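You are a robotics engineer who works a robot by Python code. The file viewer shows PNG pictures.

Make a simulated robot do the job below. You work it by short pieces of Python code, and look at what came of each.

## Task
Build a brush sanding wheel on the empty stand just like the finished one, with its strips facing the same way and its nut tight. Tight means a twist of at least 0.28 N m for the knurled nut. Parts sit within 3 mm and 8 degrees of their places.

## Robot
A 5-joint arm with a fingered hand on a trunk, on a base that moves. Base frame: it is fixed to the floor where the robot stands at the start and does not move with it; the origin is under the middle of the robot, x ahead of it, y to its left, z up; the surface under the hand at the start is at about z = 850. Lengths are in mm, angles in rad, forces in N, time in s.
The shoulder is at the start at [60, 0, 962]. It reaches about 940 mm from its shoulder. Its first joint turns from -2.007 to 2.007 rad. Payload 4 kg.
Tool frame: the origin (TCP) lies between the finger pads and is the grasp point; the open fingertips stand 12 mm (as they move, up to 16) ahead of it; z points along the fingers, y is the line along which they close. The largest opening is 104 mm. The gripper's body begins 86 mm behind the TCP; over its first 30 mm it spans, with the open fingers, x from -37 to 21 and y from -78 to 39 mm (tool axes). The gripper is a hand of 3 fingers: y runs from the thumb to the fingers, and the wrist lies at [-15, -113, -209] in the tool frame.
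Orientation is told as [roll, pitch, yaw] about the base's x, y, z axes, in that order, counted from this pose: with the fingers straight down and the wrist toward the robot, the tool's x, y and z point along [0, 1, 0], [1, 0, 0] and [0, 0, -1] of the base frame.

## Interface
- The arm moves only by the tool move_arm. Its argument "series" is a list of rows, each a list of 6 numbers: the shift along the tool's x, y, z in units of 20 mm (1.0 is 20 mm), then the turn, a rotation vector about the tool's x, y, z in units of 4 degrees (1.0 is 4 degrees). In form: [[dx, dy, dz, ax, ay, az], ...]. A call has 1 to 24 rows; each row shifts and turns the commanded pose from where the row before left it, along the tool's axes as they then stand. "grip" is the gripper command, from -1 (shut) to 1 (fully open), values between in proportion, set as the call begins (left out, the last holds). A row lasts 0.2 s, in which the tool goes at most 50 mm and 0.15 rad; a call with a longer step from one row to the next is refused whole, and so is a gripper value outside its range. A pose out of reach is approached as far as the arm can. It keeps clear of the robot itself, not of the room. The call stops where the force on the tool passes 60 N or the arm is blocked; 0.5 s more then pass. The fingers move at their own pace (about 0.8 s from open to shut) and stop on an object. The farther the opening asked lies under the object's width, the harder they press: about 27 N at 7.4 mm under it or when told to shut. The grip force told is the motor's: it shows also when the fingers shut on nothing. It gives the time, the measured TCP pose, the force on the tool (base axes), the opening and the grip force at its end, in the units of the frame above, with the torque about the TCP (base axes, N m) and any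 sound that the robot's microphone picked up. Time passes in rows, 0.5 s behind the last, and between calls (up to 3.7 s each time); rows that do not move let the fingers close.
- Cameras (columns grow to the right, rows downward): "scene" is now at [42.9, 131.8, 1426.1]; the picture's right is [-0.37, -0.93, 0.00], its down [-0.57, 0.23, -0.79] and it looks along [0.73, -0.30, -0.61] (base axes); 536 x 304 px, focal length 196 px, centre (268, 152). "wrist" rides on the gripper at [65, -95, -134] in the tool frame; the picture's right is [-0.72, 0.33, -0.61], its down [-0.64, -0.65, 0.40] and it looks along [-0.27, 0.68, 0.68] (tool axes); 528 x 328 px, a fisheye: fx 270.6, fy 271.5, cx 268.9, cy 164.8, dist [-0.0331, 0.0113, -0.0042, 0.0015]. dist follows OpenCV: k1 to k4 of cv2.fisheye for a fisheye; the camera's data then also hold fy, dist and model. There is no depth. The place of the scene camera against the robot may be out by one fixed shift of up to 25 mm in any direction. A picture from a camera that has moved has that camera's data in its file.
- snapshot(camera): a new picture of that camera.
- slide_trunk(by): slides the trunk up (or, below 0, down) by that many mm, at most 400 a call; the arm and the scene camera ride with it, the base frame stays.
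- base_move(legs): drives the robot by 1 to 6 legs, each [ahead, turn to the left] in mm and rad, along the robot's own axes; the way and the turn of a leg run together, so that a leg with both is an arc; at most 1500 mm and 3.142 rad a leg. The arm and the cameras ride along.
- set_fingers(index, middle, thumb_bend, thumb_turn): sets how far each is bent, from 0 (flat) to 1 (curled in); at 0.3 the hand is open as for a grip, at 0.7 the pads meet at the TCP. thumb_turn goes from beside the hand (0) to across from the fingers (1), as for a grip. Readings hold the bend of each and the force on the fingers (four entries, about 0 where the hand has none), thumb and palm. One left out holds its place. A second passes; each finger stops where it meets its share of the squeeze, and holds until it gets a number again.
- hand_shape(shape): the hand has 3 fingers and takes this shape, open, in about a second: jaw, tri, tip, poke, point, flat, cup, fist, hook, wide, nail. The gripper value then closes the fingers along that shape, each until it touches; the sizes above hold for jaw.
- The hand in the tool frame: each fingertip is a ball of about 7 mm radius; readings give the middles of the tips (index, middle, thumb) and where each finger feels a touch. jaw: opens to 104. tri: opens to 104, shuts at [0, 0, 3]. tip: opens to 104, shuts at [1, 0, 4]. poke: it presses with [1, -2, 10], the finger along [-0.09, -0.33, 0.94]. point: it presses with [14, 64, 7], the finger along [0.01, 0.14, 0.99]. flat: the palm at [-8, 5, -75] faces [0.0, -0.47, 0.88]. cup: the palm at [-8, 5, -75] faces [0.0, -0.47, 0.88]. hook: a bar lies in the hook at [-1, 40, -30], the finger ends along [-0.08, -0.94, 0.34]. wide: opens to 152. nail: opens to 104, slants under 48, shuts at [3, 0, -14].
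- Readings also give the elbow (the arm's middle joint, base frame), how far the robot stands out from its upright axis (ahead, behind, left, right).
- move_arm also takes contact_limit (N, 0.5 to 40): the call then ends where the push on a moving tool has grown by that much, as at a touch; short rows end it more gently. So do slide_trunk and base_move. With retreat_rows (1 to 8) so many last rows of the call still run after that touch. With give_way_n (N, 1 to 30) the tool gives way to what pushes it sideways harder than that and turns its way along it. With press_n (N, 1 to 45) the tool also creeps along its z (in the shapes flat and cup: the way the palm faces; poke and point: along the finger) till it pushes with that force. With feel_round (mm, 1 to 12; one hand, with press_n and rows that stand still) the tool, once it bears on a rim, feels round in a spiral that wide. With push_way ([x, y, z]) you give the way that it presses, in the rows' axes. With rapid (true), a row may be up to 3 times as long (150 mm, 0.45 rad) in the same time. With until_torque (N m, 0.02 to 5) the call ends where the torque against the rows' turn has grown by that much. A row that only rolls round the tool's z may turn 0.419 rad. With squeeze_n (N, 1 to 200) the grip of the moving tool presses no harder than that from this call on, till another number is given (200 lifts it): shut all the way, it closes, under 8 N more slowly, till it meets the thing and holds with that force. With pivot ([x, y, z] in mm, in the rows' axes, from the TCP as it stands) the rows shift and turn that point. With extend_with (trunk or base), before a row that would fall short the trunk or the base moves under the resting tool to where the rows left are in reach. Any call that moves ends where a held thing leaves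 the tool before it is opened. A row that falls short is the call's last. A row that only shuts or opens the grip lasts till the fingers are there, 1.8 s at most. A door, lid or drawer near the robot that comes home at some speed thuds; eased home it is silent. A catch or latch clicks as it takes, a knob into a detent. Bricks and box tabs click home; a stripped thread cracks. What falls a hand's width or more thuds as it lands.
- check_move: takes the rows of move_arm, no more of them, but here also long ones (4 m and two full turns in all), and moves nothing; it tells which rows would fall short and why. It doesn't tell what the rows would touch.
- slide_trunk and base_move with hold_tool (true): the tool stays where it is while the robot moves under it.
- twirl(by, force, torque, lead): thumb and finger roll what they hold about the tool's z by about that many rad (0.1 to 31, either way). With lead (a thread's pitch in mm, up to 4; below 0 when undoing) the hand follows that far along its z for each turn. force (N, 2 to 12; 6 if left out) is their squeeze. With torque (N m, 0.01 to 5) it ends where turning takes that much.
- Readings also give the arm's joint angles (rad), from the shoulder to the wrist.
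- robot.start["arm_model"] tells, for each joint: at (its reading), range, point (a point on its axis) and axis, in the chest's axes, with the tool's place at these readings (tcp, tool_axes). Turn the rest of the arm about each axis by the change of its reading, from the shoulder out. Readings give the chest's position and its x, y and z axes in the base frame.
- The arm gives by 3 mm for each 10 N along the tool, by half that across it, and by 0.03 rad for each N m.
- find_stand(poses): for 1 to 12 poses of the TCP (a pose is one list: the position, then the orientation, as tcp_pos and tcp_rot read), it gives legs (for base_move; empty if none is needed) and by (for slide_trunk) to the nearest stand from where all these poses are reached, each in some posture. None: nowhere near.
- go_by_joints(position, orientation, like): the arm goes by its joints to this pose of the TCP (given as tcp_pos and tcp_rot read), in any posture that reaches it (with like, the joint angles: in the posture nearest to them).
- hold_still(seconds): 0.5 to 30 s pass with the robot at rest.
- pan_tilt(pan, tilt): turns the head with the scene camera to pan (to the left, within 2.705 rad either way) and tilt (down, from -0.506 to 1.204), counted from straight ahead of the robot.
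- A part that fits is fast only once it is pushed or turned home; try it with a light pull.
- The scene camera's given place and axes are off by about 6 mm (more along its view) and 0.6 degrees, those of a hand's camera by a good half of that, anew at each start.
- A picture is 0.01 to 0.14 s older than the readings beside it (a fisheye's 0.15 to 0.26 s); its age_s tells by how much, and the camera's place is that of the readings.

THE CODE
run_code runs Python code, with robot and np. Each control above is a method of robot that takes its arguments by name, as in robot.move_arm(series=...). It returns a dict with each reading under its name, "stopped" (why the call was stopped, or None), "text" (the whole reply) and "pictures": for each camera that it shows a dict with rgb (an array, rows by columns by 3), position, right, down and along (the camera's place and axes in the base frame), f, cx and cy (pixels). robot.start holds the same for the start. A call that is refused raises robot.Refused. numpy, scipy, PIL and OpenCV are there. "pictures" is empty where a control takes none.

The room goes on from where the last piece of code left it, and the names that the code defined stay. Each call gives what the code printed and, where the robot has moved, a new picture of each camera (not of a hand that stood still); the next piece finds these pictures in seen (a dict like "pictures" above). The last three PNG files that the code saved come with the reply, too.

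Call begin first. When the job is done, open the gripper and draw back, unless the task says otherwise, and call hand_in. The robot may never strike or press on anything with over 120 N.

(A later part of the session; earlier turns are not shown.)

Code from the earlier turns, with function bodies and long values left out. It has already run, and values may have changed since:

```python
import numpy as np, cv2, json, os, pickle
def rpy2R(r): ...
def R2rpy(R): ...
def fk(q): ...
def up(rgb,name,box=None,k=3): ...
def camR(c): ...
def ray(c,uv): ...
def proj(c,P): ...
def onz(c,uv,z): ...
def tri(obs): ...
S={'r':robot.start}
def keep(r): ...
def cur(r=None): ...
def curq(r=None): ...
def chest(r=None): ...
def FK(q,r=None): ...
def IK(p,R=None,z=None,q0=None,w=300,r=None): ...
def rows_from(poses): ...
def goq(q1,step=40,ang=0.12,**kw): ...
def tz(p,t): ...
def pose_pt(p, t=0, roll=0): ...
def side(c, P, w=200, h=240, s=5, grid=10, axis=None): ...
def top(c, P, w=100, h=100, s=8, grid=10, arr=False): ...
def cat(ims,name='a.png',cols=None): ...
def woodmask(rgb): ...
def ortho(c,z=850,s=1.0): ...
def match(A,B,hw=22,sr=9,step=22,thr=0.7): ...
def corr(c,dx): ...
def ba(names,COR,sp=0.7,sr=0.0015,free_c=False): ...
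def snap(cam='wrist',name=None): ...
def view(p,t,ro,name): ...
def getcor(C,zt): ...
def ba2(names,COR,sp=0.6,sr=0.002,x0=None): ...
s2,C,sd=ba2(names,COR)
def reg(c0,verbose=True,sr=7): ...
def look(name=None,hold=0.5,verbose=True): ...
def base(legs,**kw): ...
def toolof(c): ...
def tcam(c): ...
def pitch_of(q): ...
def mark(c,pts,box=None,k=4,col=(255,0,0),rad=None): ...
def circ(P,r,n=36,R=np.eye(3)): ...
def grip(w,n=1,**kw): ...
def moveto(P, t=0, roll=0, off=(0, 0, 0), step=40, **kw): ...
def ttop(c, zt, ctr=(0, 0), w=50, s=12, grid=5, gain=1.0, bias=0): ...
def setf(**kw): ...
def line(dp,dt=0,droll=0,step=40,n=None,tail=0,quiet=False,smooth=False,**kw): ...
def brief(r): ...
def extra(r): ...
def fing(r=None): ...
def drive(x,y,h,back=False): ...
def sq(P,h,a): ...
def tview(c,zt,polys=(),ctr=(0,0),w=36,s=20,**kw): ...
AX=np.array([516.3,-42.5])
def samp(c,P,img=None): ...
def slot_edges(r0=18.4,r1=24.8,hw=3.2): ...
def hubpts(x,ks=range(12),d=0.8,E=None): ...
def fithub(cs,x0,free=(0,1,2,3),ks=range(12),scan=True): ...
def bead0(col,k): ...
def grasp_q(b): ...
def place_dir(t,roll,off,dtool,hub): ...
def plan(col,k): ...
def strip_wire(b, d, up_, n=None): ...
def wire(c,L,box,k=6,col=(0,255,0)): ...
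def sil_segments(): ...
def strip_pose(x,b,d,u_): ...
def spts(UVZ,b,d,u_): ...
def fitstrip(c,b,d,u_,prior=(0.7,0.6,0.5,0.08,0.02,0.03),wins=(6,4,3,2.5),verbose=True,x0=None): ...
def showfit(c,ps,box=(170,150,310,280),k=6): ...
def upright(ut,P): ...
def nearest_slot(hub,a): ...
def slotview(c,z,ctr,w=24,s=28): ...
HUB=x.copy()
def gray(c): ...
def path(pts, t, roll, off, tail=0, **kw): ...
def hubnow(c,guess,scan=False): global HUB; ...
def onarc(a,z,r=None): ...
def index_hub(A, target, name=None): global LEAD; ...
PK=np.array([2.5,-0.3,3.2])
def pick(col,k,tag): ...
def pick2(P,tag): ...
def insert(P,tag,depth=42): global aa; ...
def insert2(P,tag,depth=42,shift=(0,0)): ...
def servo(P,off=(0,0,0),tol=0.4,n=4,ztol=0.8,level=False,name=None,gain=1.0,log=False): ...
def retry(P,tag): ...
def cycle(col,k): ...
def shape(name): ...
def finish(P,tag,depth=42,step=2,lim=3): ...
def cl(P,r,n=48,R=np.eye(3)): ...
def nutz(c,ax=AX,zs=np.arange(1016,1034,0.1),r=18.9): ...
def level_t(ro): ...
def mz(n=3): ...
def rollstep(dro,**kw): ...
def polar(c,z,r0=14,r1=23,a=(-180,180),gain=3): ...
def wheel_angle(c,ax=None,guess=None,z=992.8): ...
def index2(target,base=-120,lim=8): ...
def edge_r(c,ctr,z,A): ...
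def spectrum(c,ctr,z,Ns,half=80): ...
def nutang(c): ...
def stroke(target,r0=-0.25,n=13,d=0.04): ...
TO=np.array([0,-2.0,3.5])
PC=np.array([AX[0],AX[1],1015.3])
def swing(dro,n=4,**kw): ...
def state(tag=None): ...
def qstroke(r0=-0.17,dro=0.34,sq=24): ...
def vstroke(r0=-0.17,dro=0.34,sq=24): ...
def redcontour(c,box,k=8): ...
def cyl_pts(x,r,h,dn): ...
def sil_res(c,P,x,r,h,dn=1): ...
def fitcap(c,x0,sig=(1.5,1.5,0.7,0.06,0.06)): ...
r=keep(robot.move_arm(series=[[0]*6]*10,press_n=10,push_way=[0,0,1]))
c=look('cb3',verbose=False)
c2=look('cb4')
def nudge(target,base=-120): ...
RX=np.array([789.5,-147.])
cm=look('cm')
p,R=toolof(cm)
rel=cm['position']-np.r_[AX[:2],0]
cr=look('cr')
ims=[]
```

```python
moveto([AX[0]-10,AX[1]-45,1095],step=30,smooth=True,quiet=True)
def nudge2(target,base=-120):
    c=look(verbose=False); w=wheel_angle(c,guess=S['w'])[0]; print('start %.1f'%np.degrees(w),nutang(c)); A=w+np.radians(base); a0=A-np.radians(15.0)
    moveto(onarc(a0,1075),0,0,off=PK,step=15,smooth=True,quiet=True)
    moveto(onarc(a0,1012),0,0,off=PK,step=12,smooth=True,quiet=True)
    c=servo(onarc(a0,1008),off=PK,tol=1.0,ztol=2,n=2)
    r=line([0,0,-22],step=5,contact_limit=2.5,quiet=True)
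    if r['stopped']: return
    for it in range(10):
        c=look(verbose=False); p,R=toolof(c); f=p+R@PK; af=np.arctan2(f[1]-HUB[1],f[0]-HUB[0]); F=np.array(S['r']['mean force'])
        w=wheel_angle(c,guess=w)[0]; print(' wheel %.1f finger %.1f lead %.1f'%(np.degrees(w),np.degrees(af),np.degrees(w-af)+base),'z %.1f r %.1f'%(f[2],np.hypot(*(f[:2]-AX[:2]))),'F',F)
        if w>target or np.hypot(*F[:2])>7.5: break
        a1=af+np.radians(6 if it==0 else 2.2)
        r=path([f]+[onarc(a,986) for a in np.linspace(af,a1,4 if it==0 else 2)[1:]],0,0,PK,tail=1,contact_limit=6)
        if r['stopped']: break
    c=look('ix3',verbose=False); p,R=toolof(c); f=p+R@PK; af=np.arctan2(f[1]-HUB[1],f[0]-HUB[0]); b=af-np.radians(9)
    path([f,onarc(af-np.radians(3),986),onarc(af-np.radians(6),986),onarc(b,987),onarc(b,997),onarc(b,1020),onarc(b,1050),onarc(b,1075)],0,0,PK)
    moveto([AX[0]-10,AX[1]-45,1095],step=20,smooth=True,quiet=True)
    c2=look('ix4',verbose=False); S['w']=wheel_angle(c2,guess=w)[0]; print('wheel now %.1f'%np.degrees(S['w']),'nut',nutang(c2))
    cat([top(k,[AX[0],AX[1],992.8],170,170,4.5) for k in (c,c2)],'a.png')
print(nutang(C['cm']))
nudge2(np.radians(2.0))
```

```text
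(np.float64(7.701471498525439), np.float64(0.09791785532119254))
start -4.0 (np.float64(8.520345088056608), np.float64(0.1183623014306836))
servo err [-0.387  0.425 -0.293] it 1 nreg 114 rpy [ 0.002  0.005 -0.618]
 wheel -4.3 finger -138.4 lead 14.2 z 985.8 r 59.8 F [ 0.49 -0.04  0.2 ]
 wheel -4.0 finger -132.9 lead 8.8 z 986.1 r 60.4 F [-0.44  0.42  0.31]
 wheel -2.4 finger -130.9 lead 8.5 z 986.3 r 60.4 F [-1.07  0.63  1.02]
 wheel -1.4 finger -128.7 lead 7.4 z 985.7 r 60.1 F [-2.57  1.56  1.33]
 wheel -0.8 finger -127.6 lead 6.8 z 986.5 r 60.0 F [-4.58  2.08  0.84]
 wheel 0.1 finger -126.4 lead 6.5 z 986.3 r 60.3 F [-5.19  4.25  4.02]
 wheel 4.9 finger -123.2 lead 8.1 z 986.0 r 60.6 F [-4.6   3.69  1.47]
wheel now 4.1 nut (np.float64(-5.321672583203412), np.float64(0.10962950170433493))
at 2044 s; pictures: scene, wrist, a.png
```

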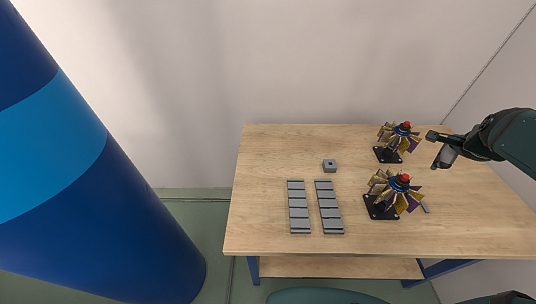

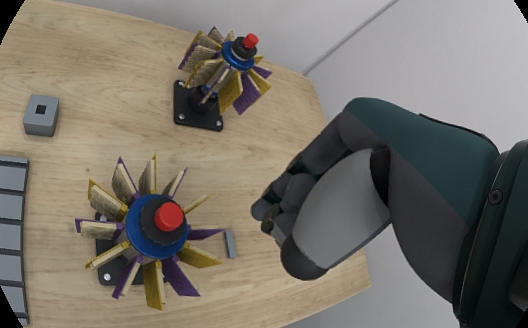

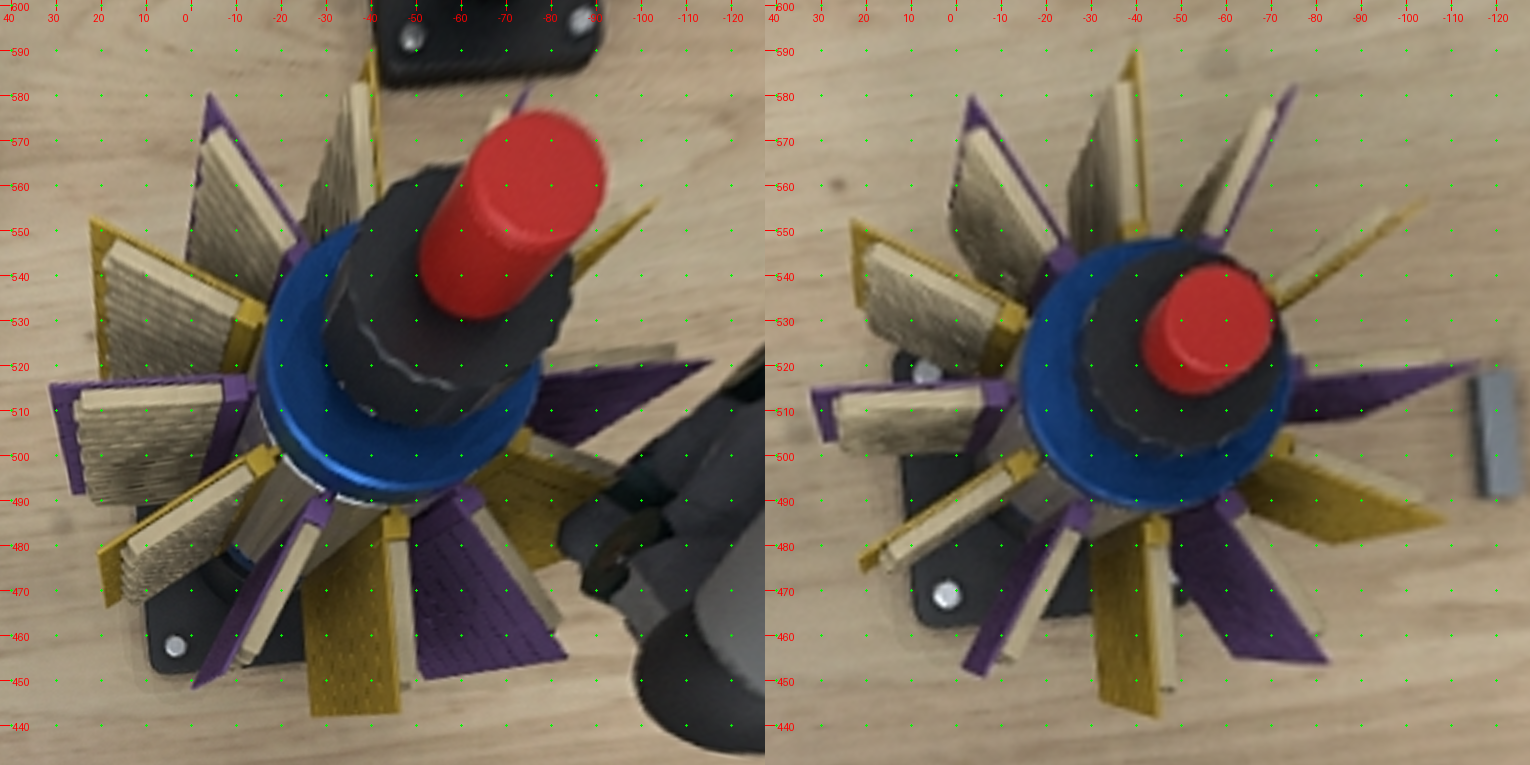

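```python
grip(80,n=1); shape('tri'); grip(52,n=3); keep(robot.hold_still(seconds=1)); fing()
moveto(PC+[0,0,55],level_t(-0.17),-0.17,off=TO,step=15,smooth=True,quiet=True)
c=servo(PC+[0,0,55],off=TO,tol=1,ztol=2,n=2)
r=line([0,0,-55],step=6,contact_limit=3,quiet=True)
if not r['stopped']:
    for i in range(3):
        m=vstroke()
        if m is None or (i>0 and m>0.44): break
up(C['qs2']['rgb'],'a.png',(170,130,350,310),4)
```

```text
w 52.5 gf 0.1 ff [0.0, 0.0, 0.1, 0.0] tips [[9.0, 32.7, 4.3], [-9.0, 32.7, 3.9], [-0.4, -33.7, 2.4]] Fm [0.08, -0.15, 0.07] M [0.0, -0.04, -0.05]
servo err [ 0.325 -0.287 -0.782] it 0 nreg 233 rpy [-0.103 -0.002 -0.318]
servo err [ 0.134 -0.081  0.039] it 6 nreg 162 rpy [-0.103 -0.002 -0.319]
   hand off [-0.182  0.084 -0.066] roll -0.171 wheel 4.3 nut 0.1 0.27
w 31.8 gf 16.3 ff [7.8, 7.2, 16.6, 0.0] tips [[9.4, 21.5, 4.5], [-9.1, 21.4, 3.9], [-0.4, -27.1, 2.6]] Fm [-0.93, 0.45, 0.16] M [0.02, -0.01, -0.03]
   end of swing M [-0.06, 0.06, 0.27] F [-0.3, 3.3, 1.5] w 28.7
   HELD Mz 0.294 [-0.07  0.07] [0.04 2.59 0.41] w 28.6
   hand off [0.02  0.405 0.029] roll 0.169 wheel -1.3 nut 8.6 0.19
servo err [ 0.017 -0.229 -0.228] it 6 nreg 164 rpy [-0.1    0.004 -0.322]
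   hand off [0.016 0.262 0.148] roll -0.166 wheel -1.6 nut 5.5 0.15
w 28.6 gf 23.9 ff [11.6, 11.4, 23.8, 0.2] tips [[8.4, 19.7, 3.9], [-9.6, 21.6, 3.7], [0.0, -26.9, 3.7]] Fm [-0.6, 0.76, -0.01] M [0.02, -0.01, 0.04]
   end of swing M [-0.09, 0.02, 0.32] F [1.1, 1.7, 0.7] w 28.0
   HELD Mz 0.394 [-0.118  0.101] [0.36 2.12 0.41] w 27.3
   hand off [ 0.336  0.729 -0.171] roll 0.173 wheel -2.5 nut 9.7 0.16
servo err [-0.104  0.284  0.003] it 5 nreg 163 rpy [-0.104 -0.003 -0.319]
   hand off [ 0.127 -0.332  0.035] roll -0.171 wheel -2.7 nut -0.3 0.30
w 29.3 gf 24.0 ff [12.1, 10.5, 21.9, 0.0] tips [[9.2, 18.6, 4.1], [-8.8, 20.5, 2.8], [0.6, -27.1, 2.6]] Fm [0.65, 0.25, 0.0] M [0.02, 0.02, -0.02]
   end of swing M [-0.08, 0.13, 0.44] F [-2.3, 0.2, -0.2] w 28.2
   HELD Mz 0.337 [-0.011 -0.028] [-2.16  0.16  0.07] w 28.5
   hand off [ 0.4    0.514 -0.503] roll 0.168 wheel -3.9 nut 5.9 0.16
at 2112 s; pictures: scene, wrist, a.png
```

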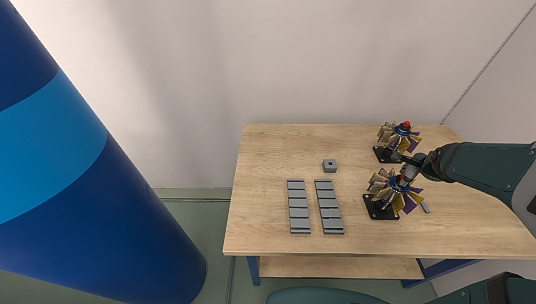

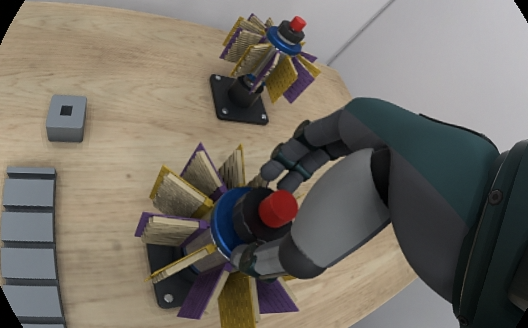

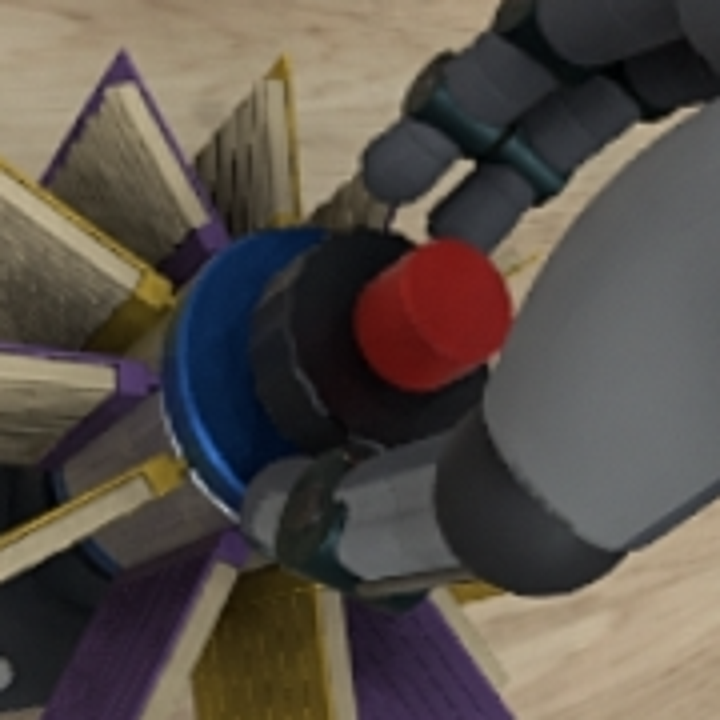

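```python
m=vstroke(r0=-0.18,dro=0.36,sq=25); print(m)
```

```text
servo err [ 0.015 -0.018  0.308] it 2 nreg 167 rpy [-0.103  0.002 -0.318]
   hand off [ 0.007  0.05  -0.281] roll -0.171 wheel -4.0 nut -4.6 0.67
w 30.3 gf 17.7 ff [9.3, 8.6, 17.2, 0.0] tips [[8.6, 18.8, 3.4], [-9.4, 20.2, 4.2], [0.2, -26.8, 3.0]] Fm [0.86, 0.05, 0.67] M [0.01, -0.01, -0.05]
   end of swing M [-0.12, 0.02, 0.36] F [2.3, 0.7, 0.2] w 27.5
   HELD Mz 0.454 [-0.112  0.087] [2.37 0.28 0.61] w 27.5
   hand off [-0.454  0.19  -0.309] roll 0.180 wheel -5.1 nut 3.0 0.29
0.4538891911789029
at 2127 s; pictures: scene, wrist
```

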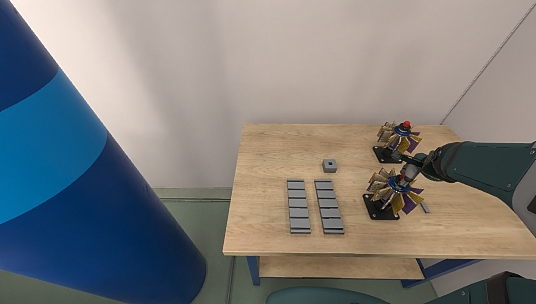

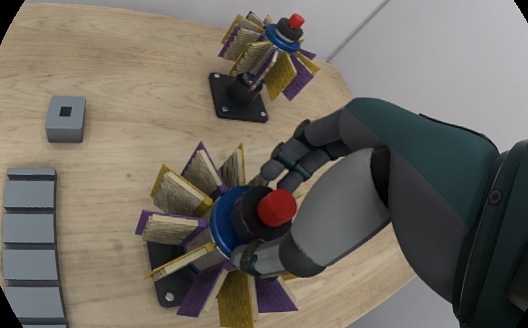

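```python
line([0,0,20],step=6,contact_limit=4,quiet=True)
CP=np.array([AX[0],AX[1],1033.5]); CT_=np.array([-0.3,-0.3,3.5])
moveto(CP,0,0,off=CT_,n=4,contact_limit=4,quiet=True,grip=36/52-1)
c=servo(CP,off=CT_,tol=0.4,ztol=0.7,n=8,gain=0.6)
grip(0,n=4,squeeze_n=6); keep(robot.hold_still(seconds=2.5)); fing(); extra(S['r'])
F0=np.array(S['r']['mean force'])
for i in range(4):
    r=line([0,0,0.6],n=1,quiet=True); c=look(verbose=False); extra(S['r']); p,R=toolof(c); F=np.array(S['r']['mean force']); print('z %.2f'%(p+R@CT_)[2],F)
    if F[2]-F0[2]<-1.5 and F[2]<-1.3: break
C['cp1']=c
line([0,0,-0.6*(i+1)],n=1,quiet=True); 
grip(34,n=3); keep(robot.hold_still(seconds=0.6)); extra(S['r'])
line([0,0,40],step=8,contact_limit=3,quiet=True)
moveto([AX[0]-45,AX[1]-40,1075],step=20,smooth=True,quiet=True); c2=look('cb5')
ims=[]
for k in (c,C['cb4'],c2):
    u=proj(k,np.array([[AX[0],AX[1],1028]]))[0].astype(int)
    ims.append(wire(k,[cl([AX[0],AX[1],1040.5],9.6),cl([AX[0],AX[1],1022.4],19.2)],(u[0]-40,u[1]-40,u[0]+40,u[1]+40),7.5))
cat(ims,'a.png')
```

```text
servo err [-0.166  0.105 -0.253] it 1 nreg 192 rpy [ 0.001 -0.003 -0.471]
w 15.5 gf 4.6 ff [1.5, 2.0, 3.4, 0.1] tips [[10.0, 11.3, 3.4], [-8.5, 13.1, 4.0], [0.2, -17.2, 3.5]] Fm [0.3, 0.3, 0.07] M [0.02, -0.04, 0.0]
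z 1033.61 [ 0.11  0.11 -0.26]
z 1034.08 [ 0.19 -0.02 -1.33]
z 1034.32 [ 0.11  0.51 -2.06]
reg n 193 dx [-0.011 -0.847 -0.532 -0.093 -0.307  0.06 ] med 0.10001797942385338
at 2144 s; pictures: scene, wrist, a.png
```

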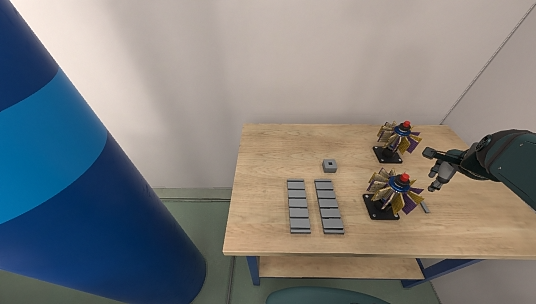

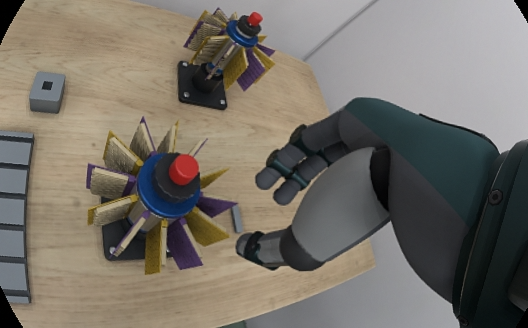

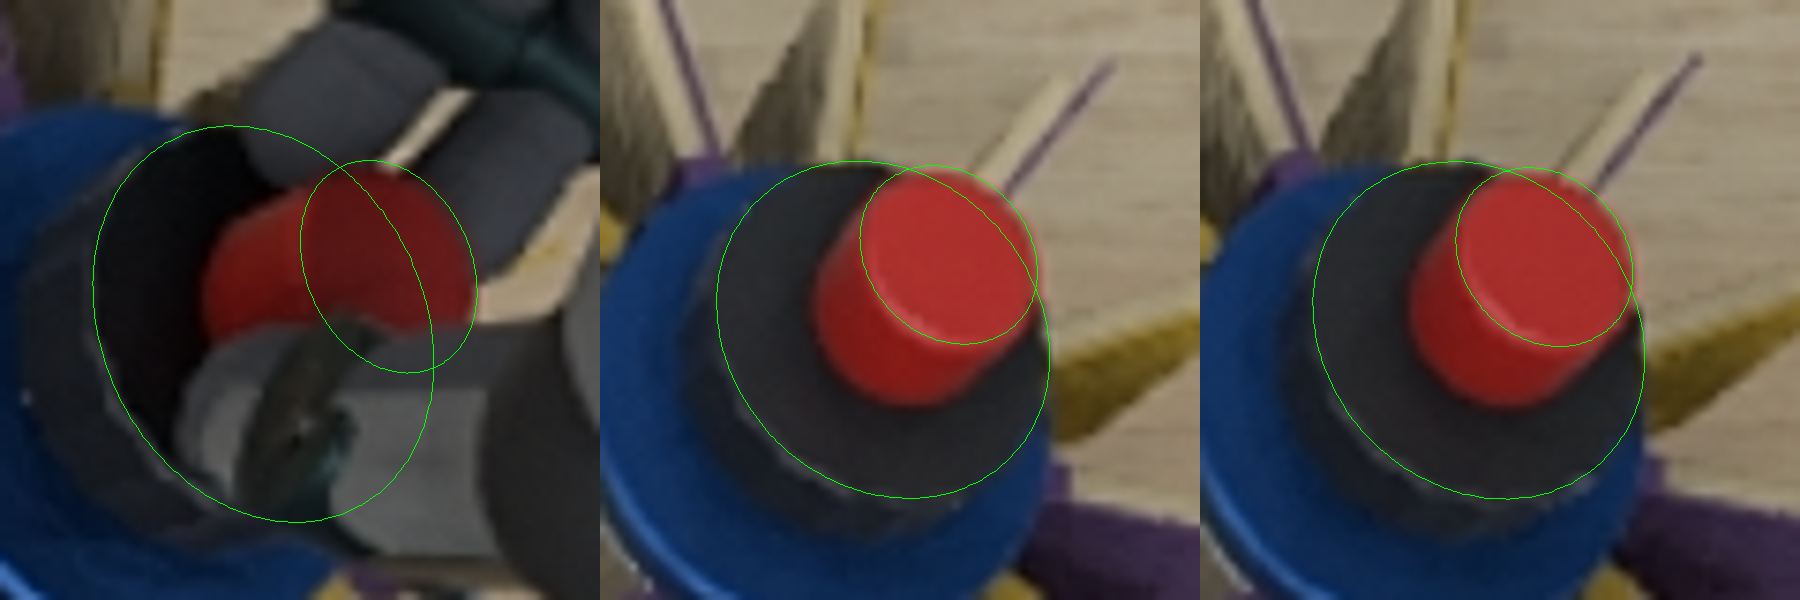

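```python
shape('poke')
def nudge3(target,base=-120):
    c=look(verbose=False); w=wheel_angle(c,guess=S['w'])[0]; print('start %.1f'%np.degrees(w)); A=w+np.radians(base); a0=A-np.radians(15.0)
    moveto(onarc(a0,1075),0,0,off=PK,step=15,smooth=True,quiet=True)
    moveto(onarc(a0,1012),0,0,off=PK,step=12,smooth=True,quiet=True)
    c=servo(onarc(a0,1008),off=PK,tol=1.0,ztol=2,n=2)
    r=line([0,0,-22],step=5,contact_limit=2.5,quiet=True)
    if r['stopped']: return
    for it in range(12):
        c=look(verbose=False); p,R=toolof(c); f=p+R@PK; af=np.arctan2(f[1]-HUB[1],f[0]-HUB[0]); F=np.array(S['r']['mean force'])
        w=wheel_angle(c,guess=w)[0]; print(' wheel %.1f finger %.1f lead %.1f'%(np.degrees(w),np.degrees(af),np.degrees(w-af)+base),'F',F)
        if w>target or np.hypot(*F[:2])>2.2: break
        a1=af+np.radians(5 if it==0 else 1.2)
        r=path([f]+[onarc(a,986) for a in np.linspace(af,a1,4 if it==0 else 2)[1:]],0,0,PK,tail=1,contact_limit=3.5)
        if r['stopped']: break
    c=look(verbose=False); p,R=toolof(c); f=p+R@PK; af=np.arctan2(f[1]-HUB[1],f[0]-HUB[0]); b=af-np.radians(6)
    path([f,onarc(af-np.radians(3),986),onarc(b,987),onarc(b,997),onarc(b,1020),onarc(b,1050),onarc(b,1075)],0,0,PK)
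    moveto([AX[0]-10,AX[1]-45,1095],step=20,smooth=True,quiet=True)
    c2=look('ix5',verbose=False); S['w']=wheel_angle(c2,guess=w)[0]; print('wheel now %.1f'%np.degrees(S['w']),nutz(c2))
    cat([top(c2,[AX[0],AX[1],992.8],170,170,4.5),top(C['cr'],[788,-147.3,992.8],170,170,4.5)],'a.png')
nudge3(np.radians(0.2))
```

```text
start -5.4
servo err [-0.391  0.24  -0.533] it 1 nreg 116 rpy [ 0.003  0.005 -0.618]
 wheel -5.6 finger -140.0 lead 14.4 F [-0.17  0.31  0.12]
 wheel -5.6 finger -135.3 lead 9.7 F [-0.18  0.23 -0.02]
 wheel -5.6 finger -134.1 lead 8.6 F [-0.27 -0.28  0.23]
 wheel -5.5 finger -133.3 lead 7.8 F [-0.01  0.03  0.33]
 wheel -3.0 finger -131.9 lead 8.9 F [-0.36  0.44  0.55]
 wheel -1.9 finger -131.0 lead 9.1 F [-1.54  0.2   0.8 ]
 wheel -1.3 finger -129.7 lead 8.4 F [-0.65  0.5   0.34]
 wheel -0.3 finger -128.1 lead 7.8 F [-0.91  0.13  0.5 ]
 wheel 0.3 finger -127.4 lead 7.7 F [-1.8   0.34  0.12]
wheel now 0.2 (np.float64(1023.0000000000016), np.float64(0.4257937571479109))
at 2169 s; pictures: scene, wrist, a.png
```

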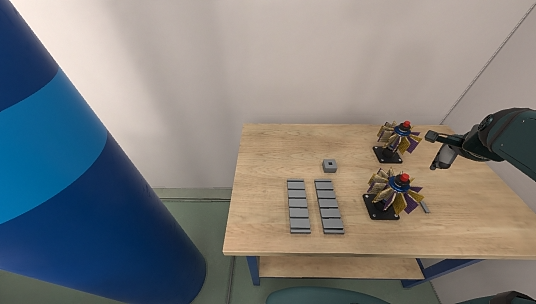

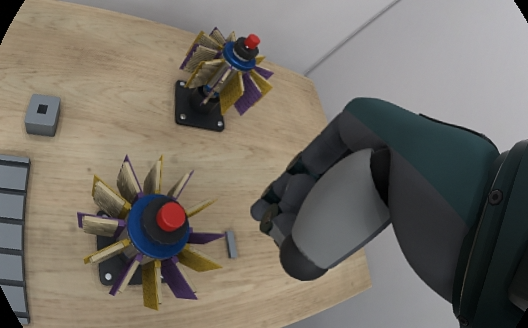

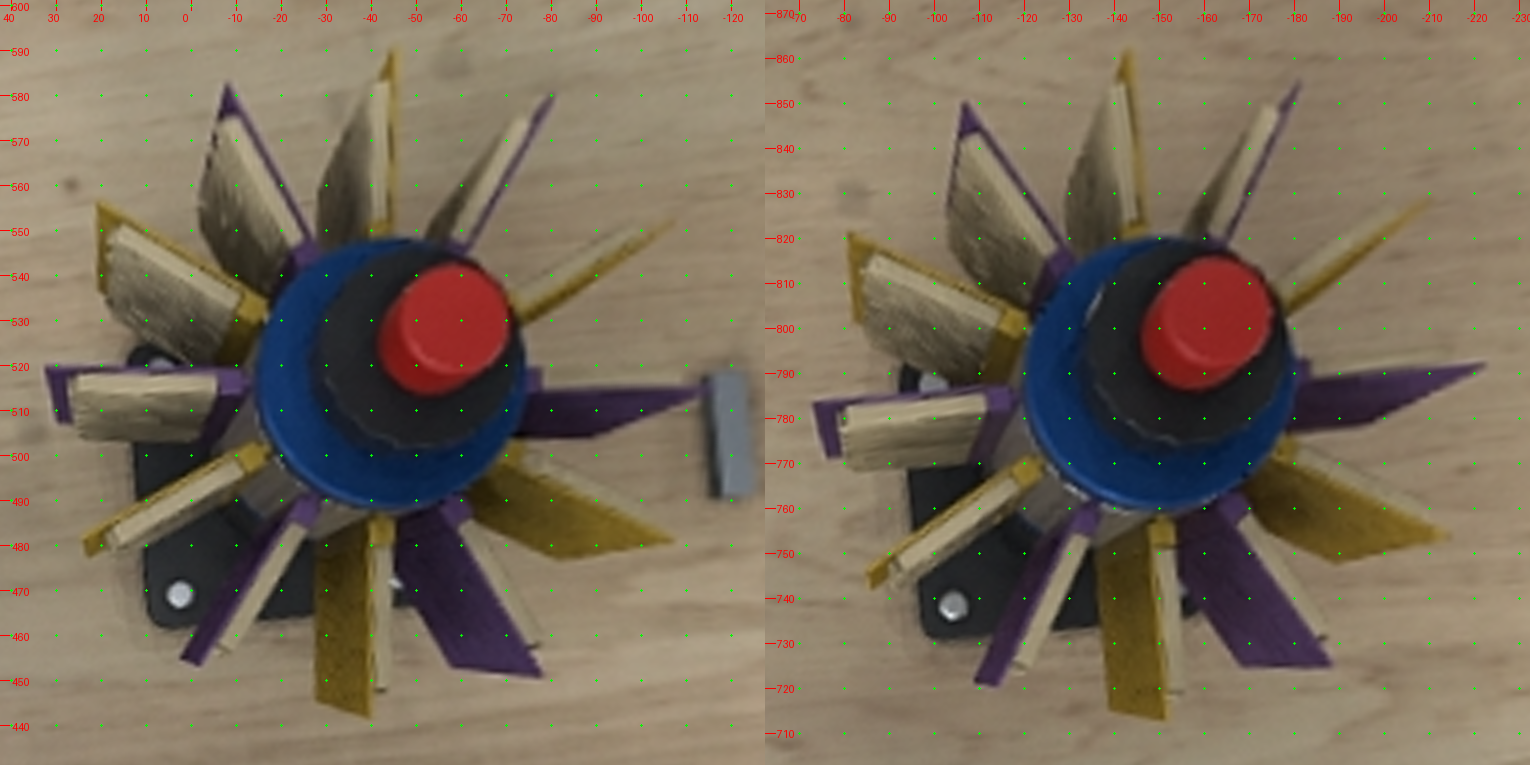

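```python
line([0,0,45],step=15,smooth=True,quiet=True)
keep(robot.hand_shape(shape='jaw')); keep(robot.hold_still(seconds=1.5)); grip(104,n=3,squeeze_n=200); fing()
base([[-230,0]])
print(cur()[0])
moveto([330,10,1060],step=25,smooth=True,quiet=True)
moveto([330,10,930],step=20,smooth=True,quiet=True,contact_limit=8)
c=look('end1')
cat([side(c,[AX[0],AX[1],950],190,220,4),side(c,[788,-147.3,950],190,220,4)],'a.png')
```

```text
w 103.8 gf 0.1 ff [0.1, 0.0, 0.0, 0.1] tips [[5.8, 58.0, 3.1], [-11.1, 59.1, 4.4], [0.0, -59.4, 2.1]] Fm [-0.26, 0.05, -0.11] M [0.01, -0.01, 0.01]
[-159.6, 135.2, 0.004] None [-160.2, 135.6, 1070.9]
[ 274.8  -87.6 1140.7]
reg n 64 dx [ 0.125 -0.92   0.617  0.035 -0.106 -0.127] med 0.0636321031585112
at 2184 s; pictures: scene, wrist, a.png
```

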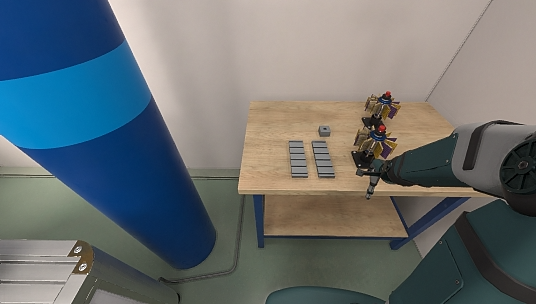

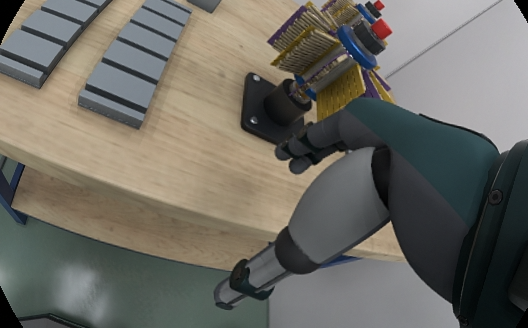

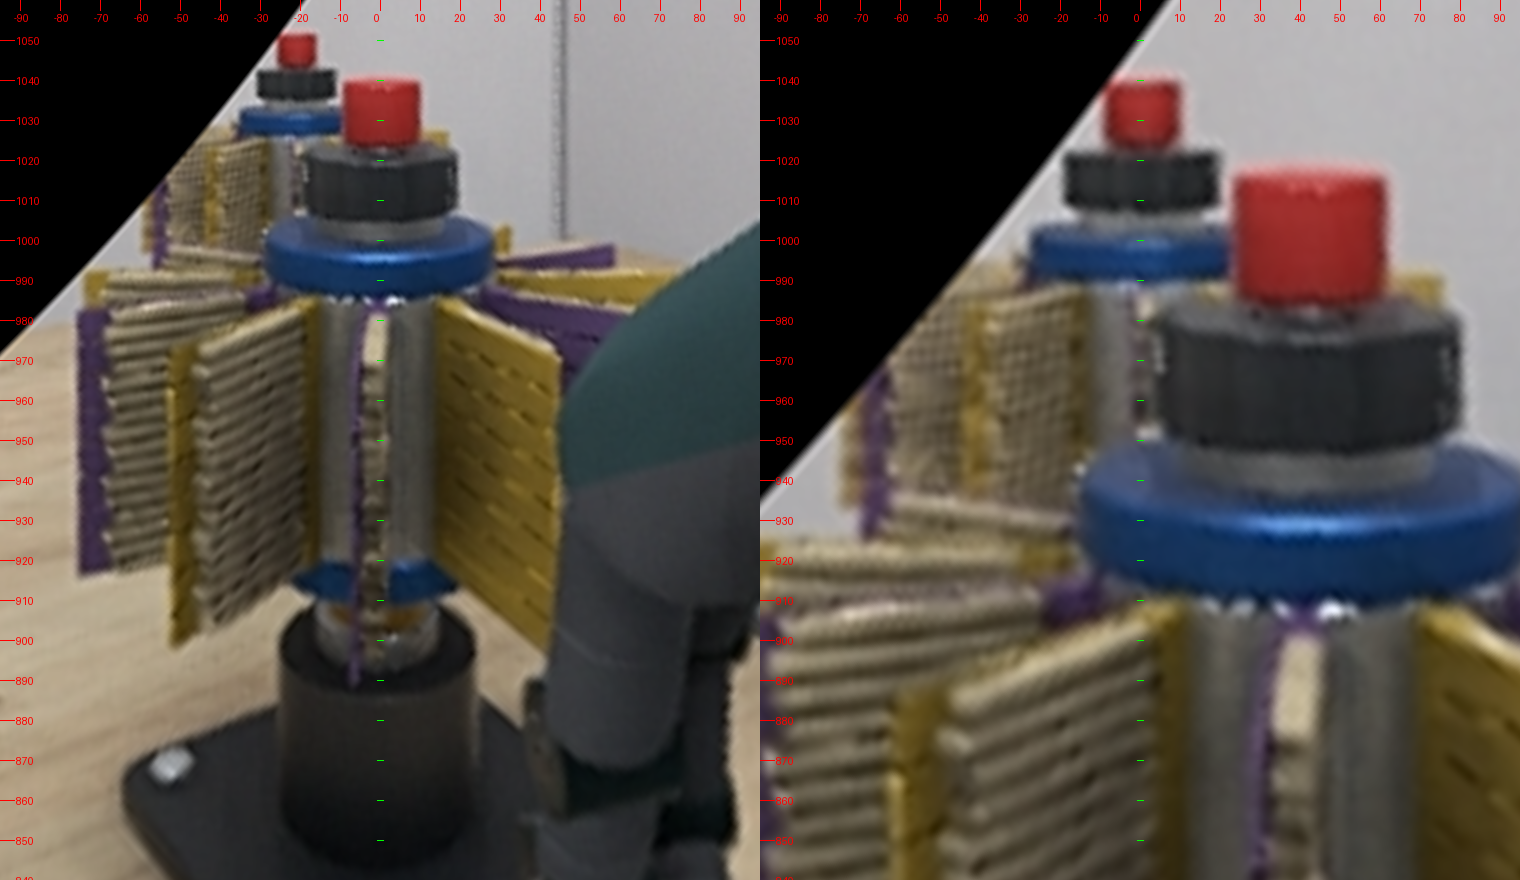

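```python
moveto([330,120,1130],step=25,smooth=True,quiet=True)
c=look('end2')
best=[]
for k in ['c0','c1','c2','c3','c4','c5','c6','c7','c8','d0','d1','d2','d3']:
    uv=proj(C[k],np.array([[420,230,870.],[620,280,870.],[682,124,882.]])); 
    if ((uv>5)&(uv<[300,320])).all(): best.append(k)
print(best)
ims=[top(k,[560,170,875],340,340,2.2,grid=40) for k in ([C[best[0]]] if best else [])+[c]]
cat(ims,'a.png'); brief(S['r'])
```

```text
reg n 181 dx [ 1.247 -0.52   0.348  0.026 -0.178 -0.023] med 0.12776878468071118
['c5', 'c6', 'd1', 'd2', 'd3']
t 2187.8 pos [331.1, 120.0, 1131.0] rot [0.001, 0.001, -0.076] F [0.2, 0.7, -0.1] M [0.01, 0.0, 0.0] w 103.8 gf 0.0 stop
at 2188 s; pictures: scene, wrist, a.png
```

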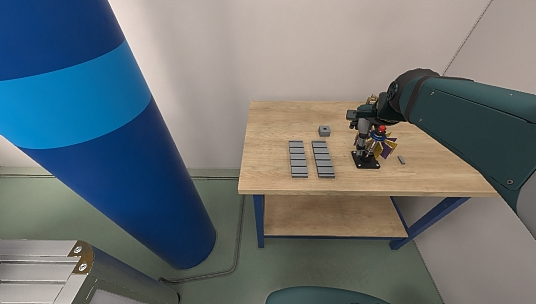

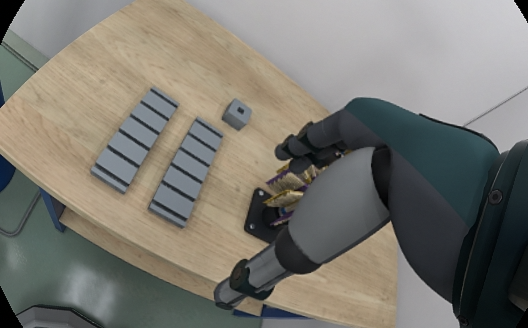

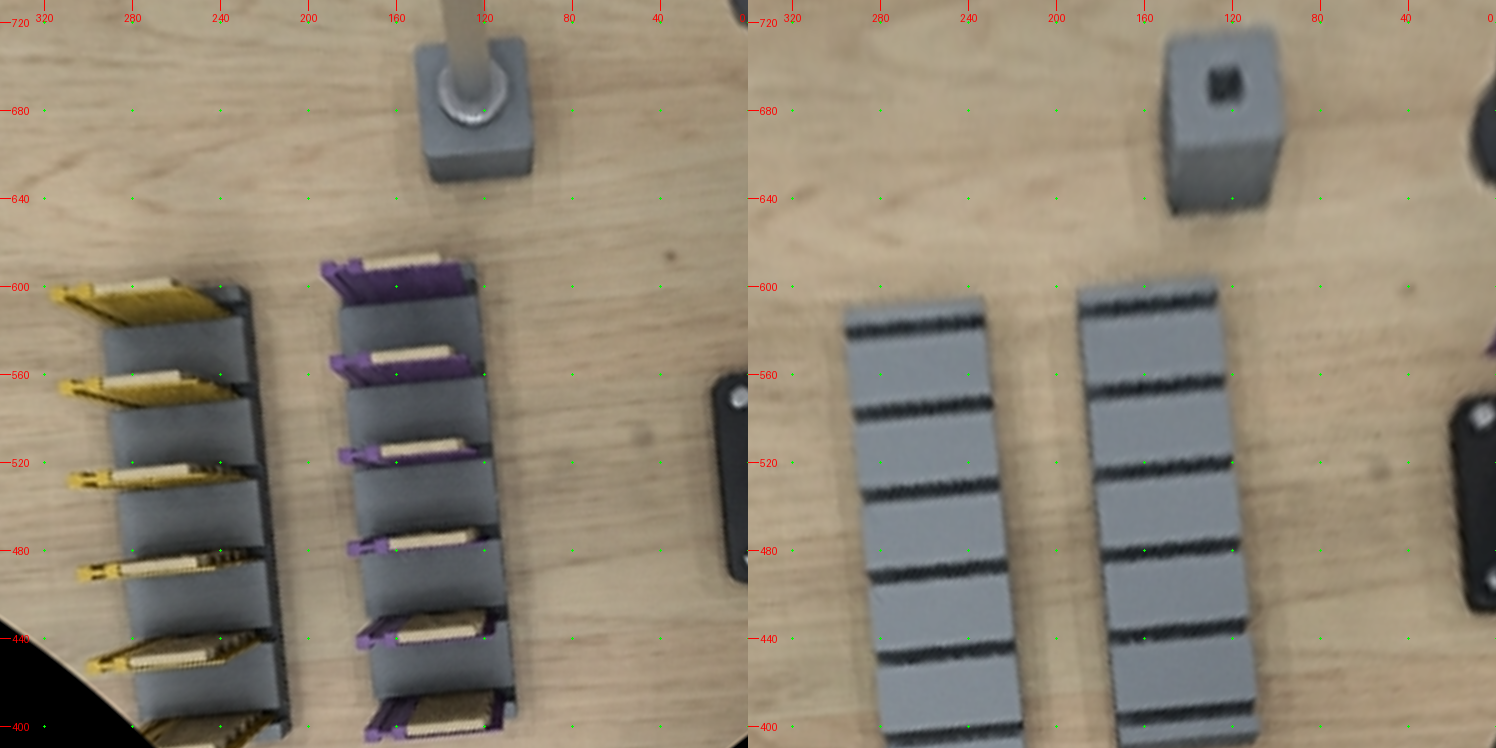

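Request:
hand_in()

```text
Handed in.
```

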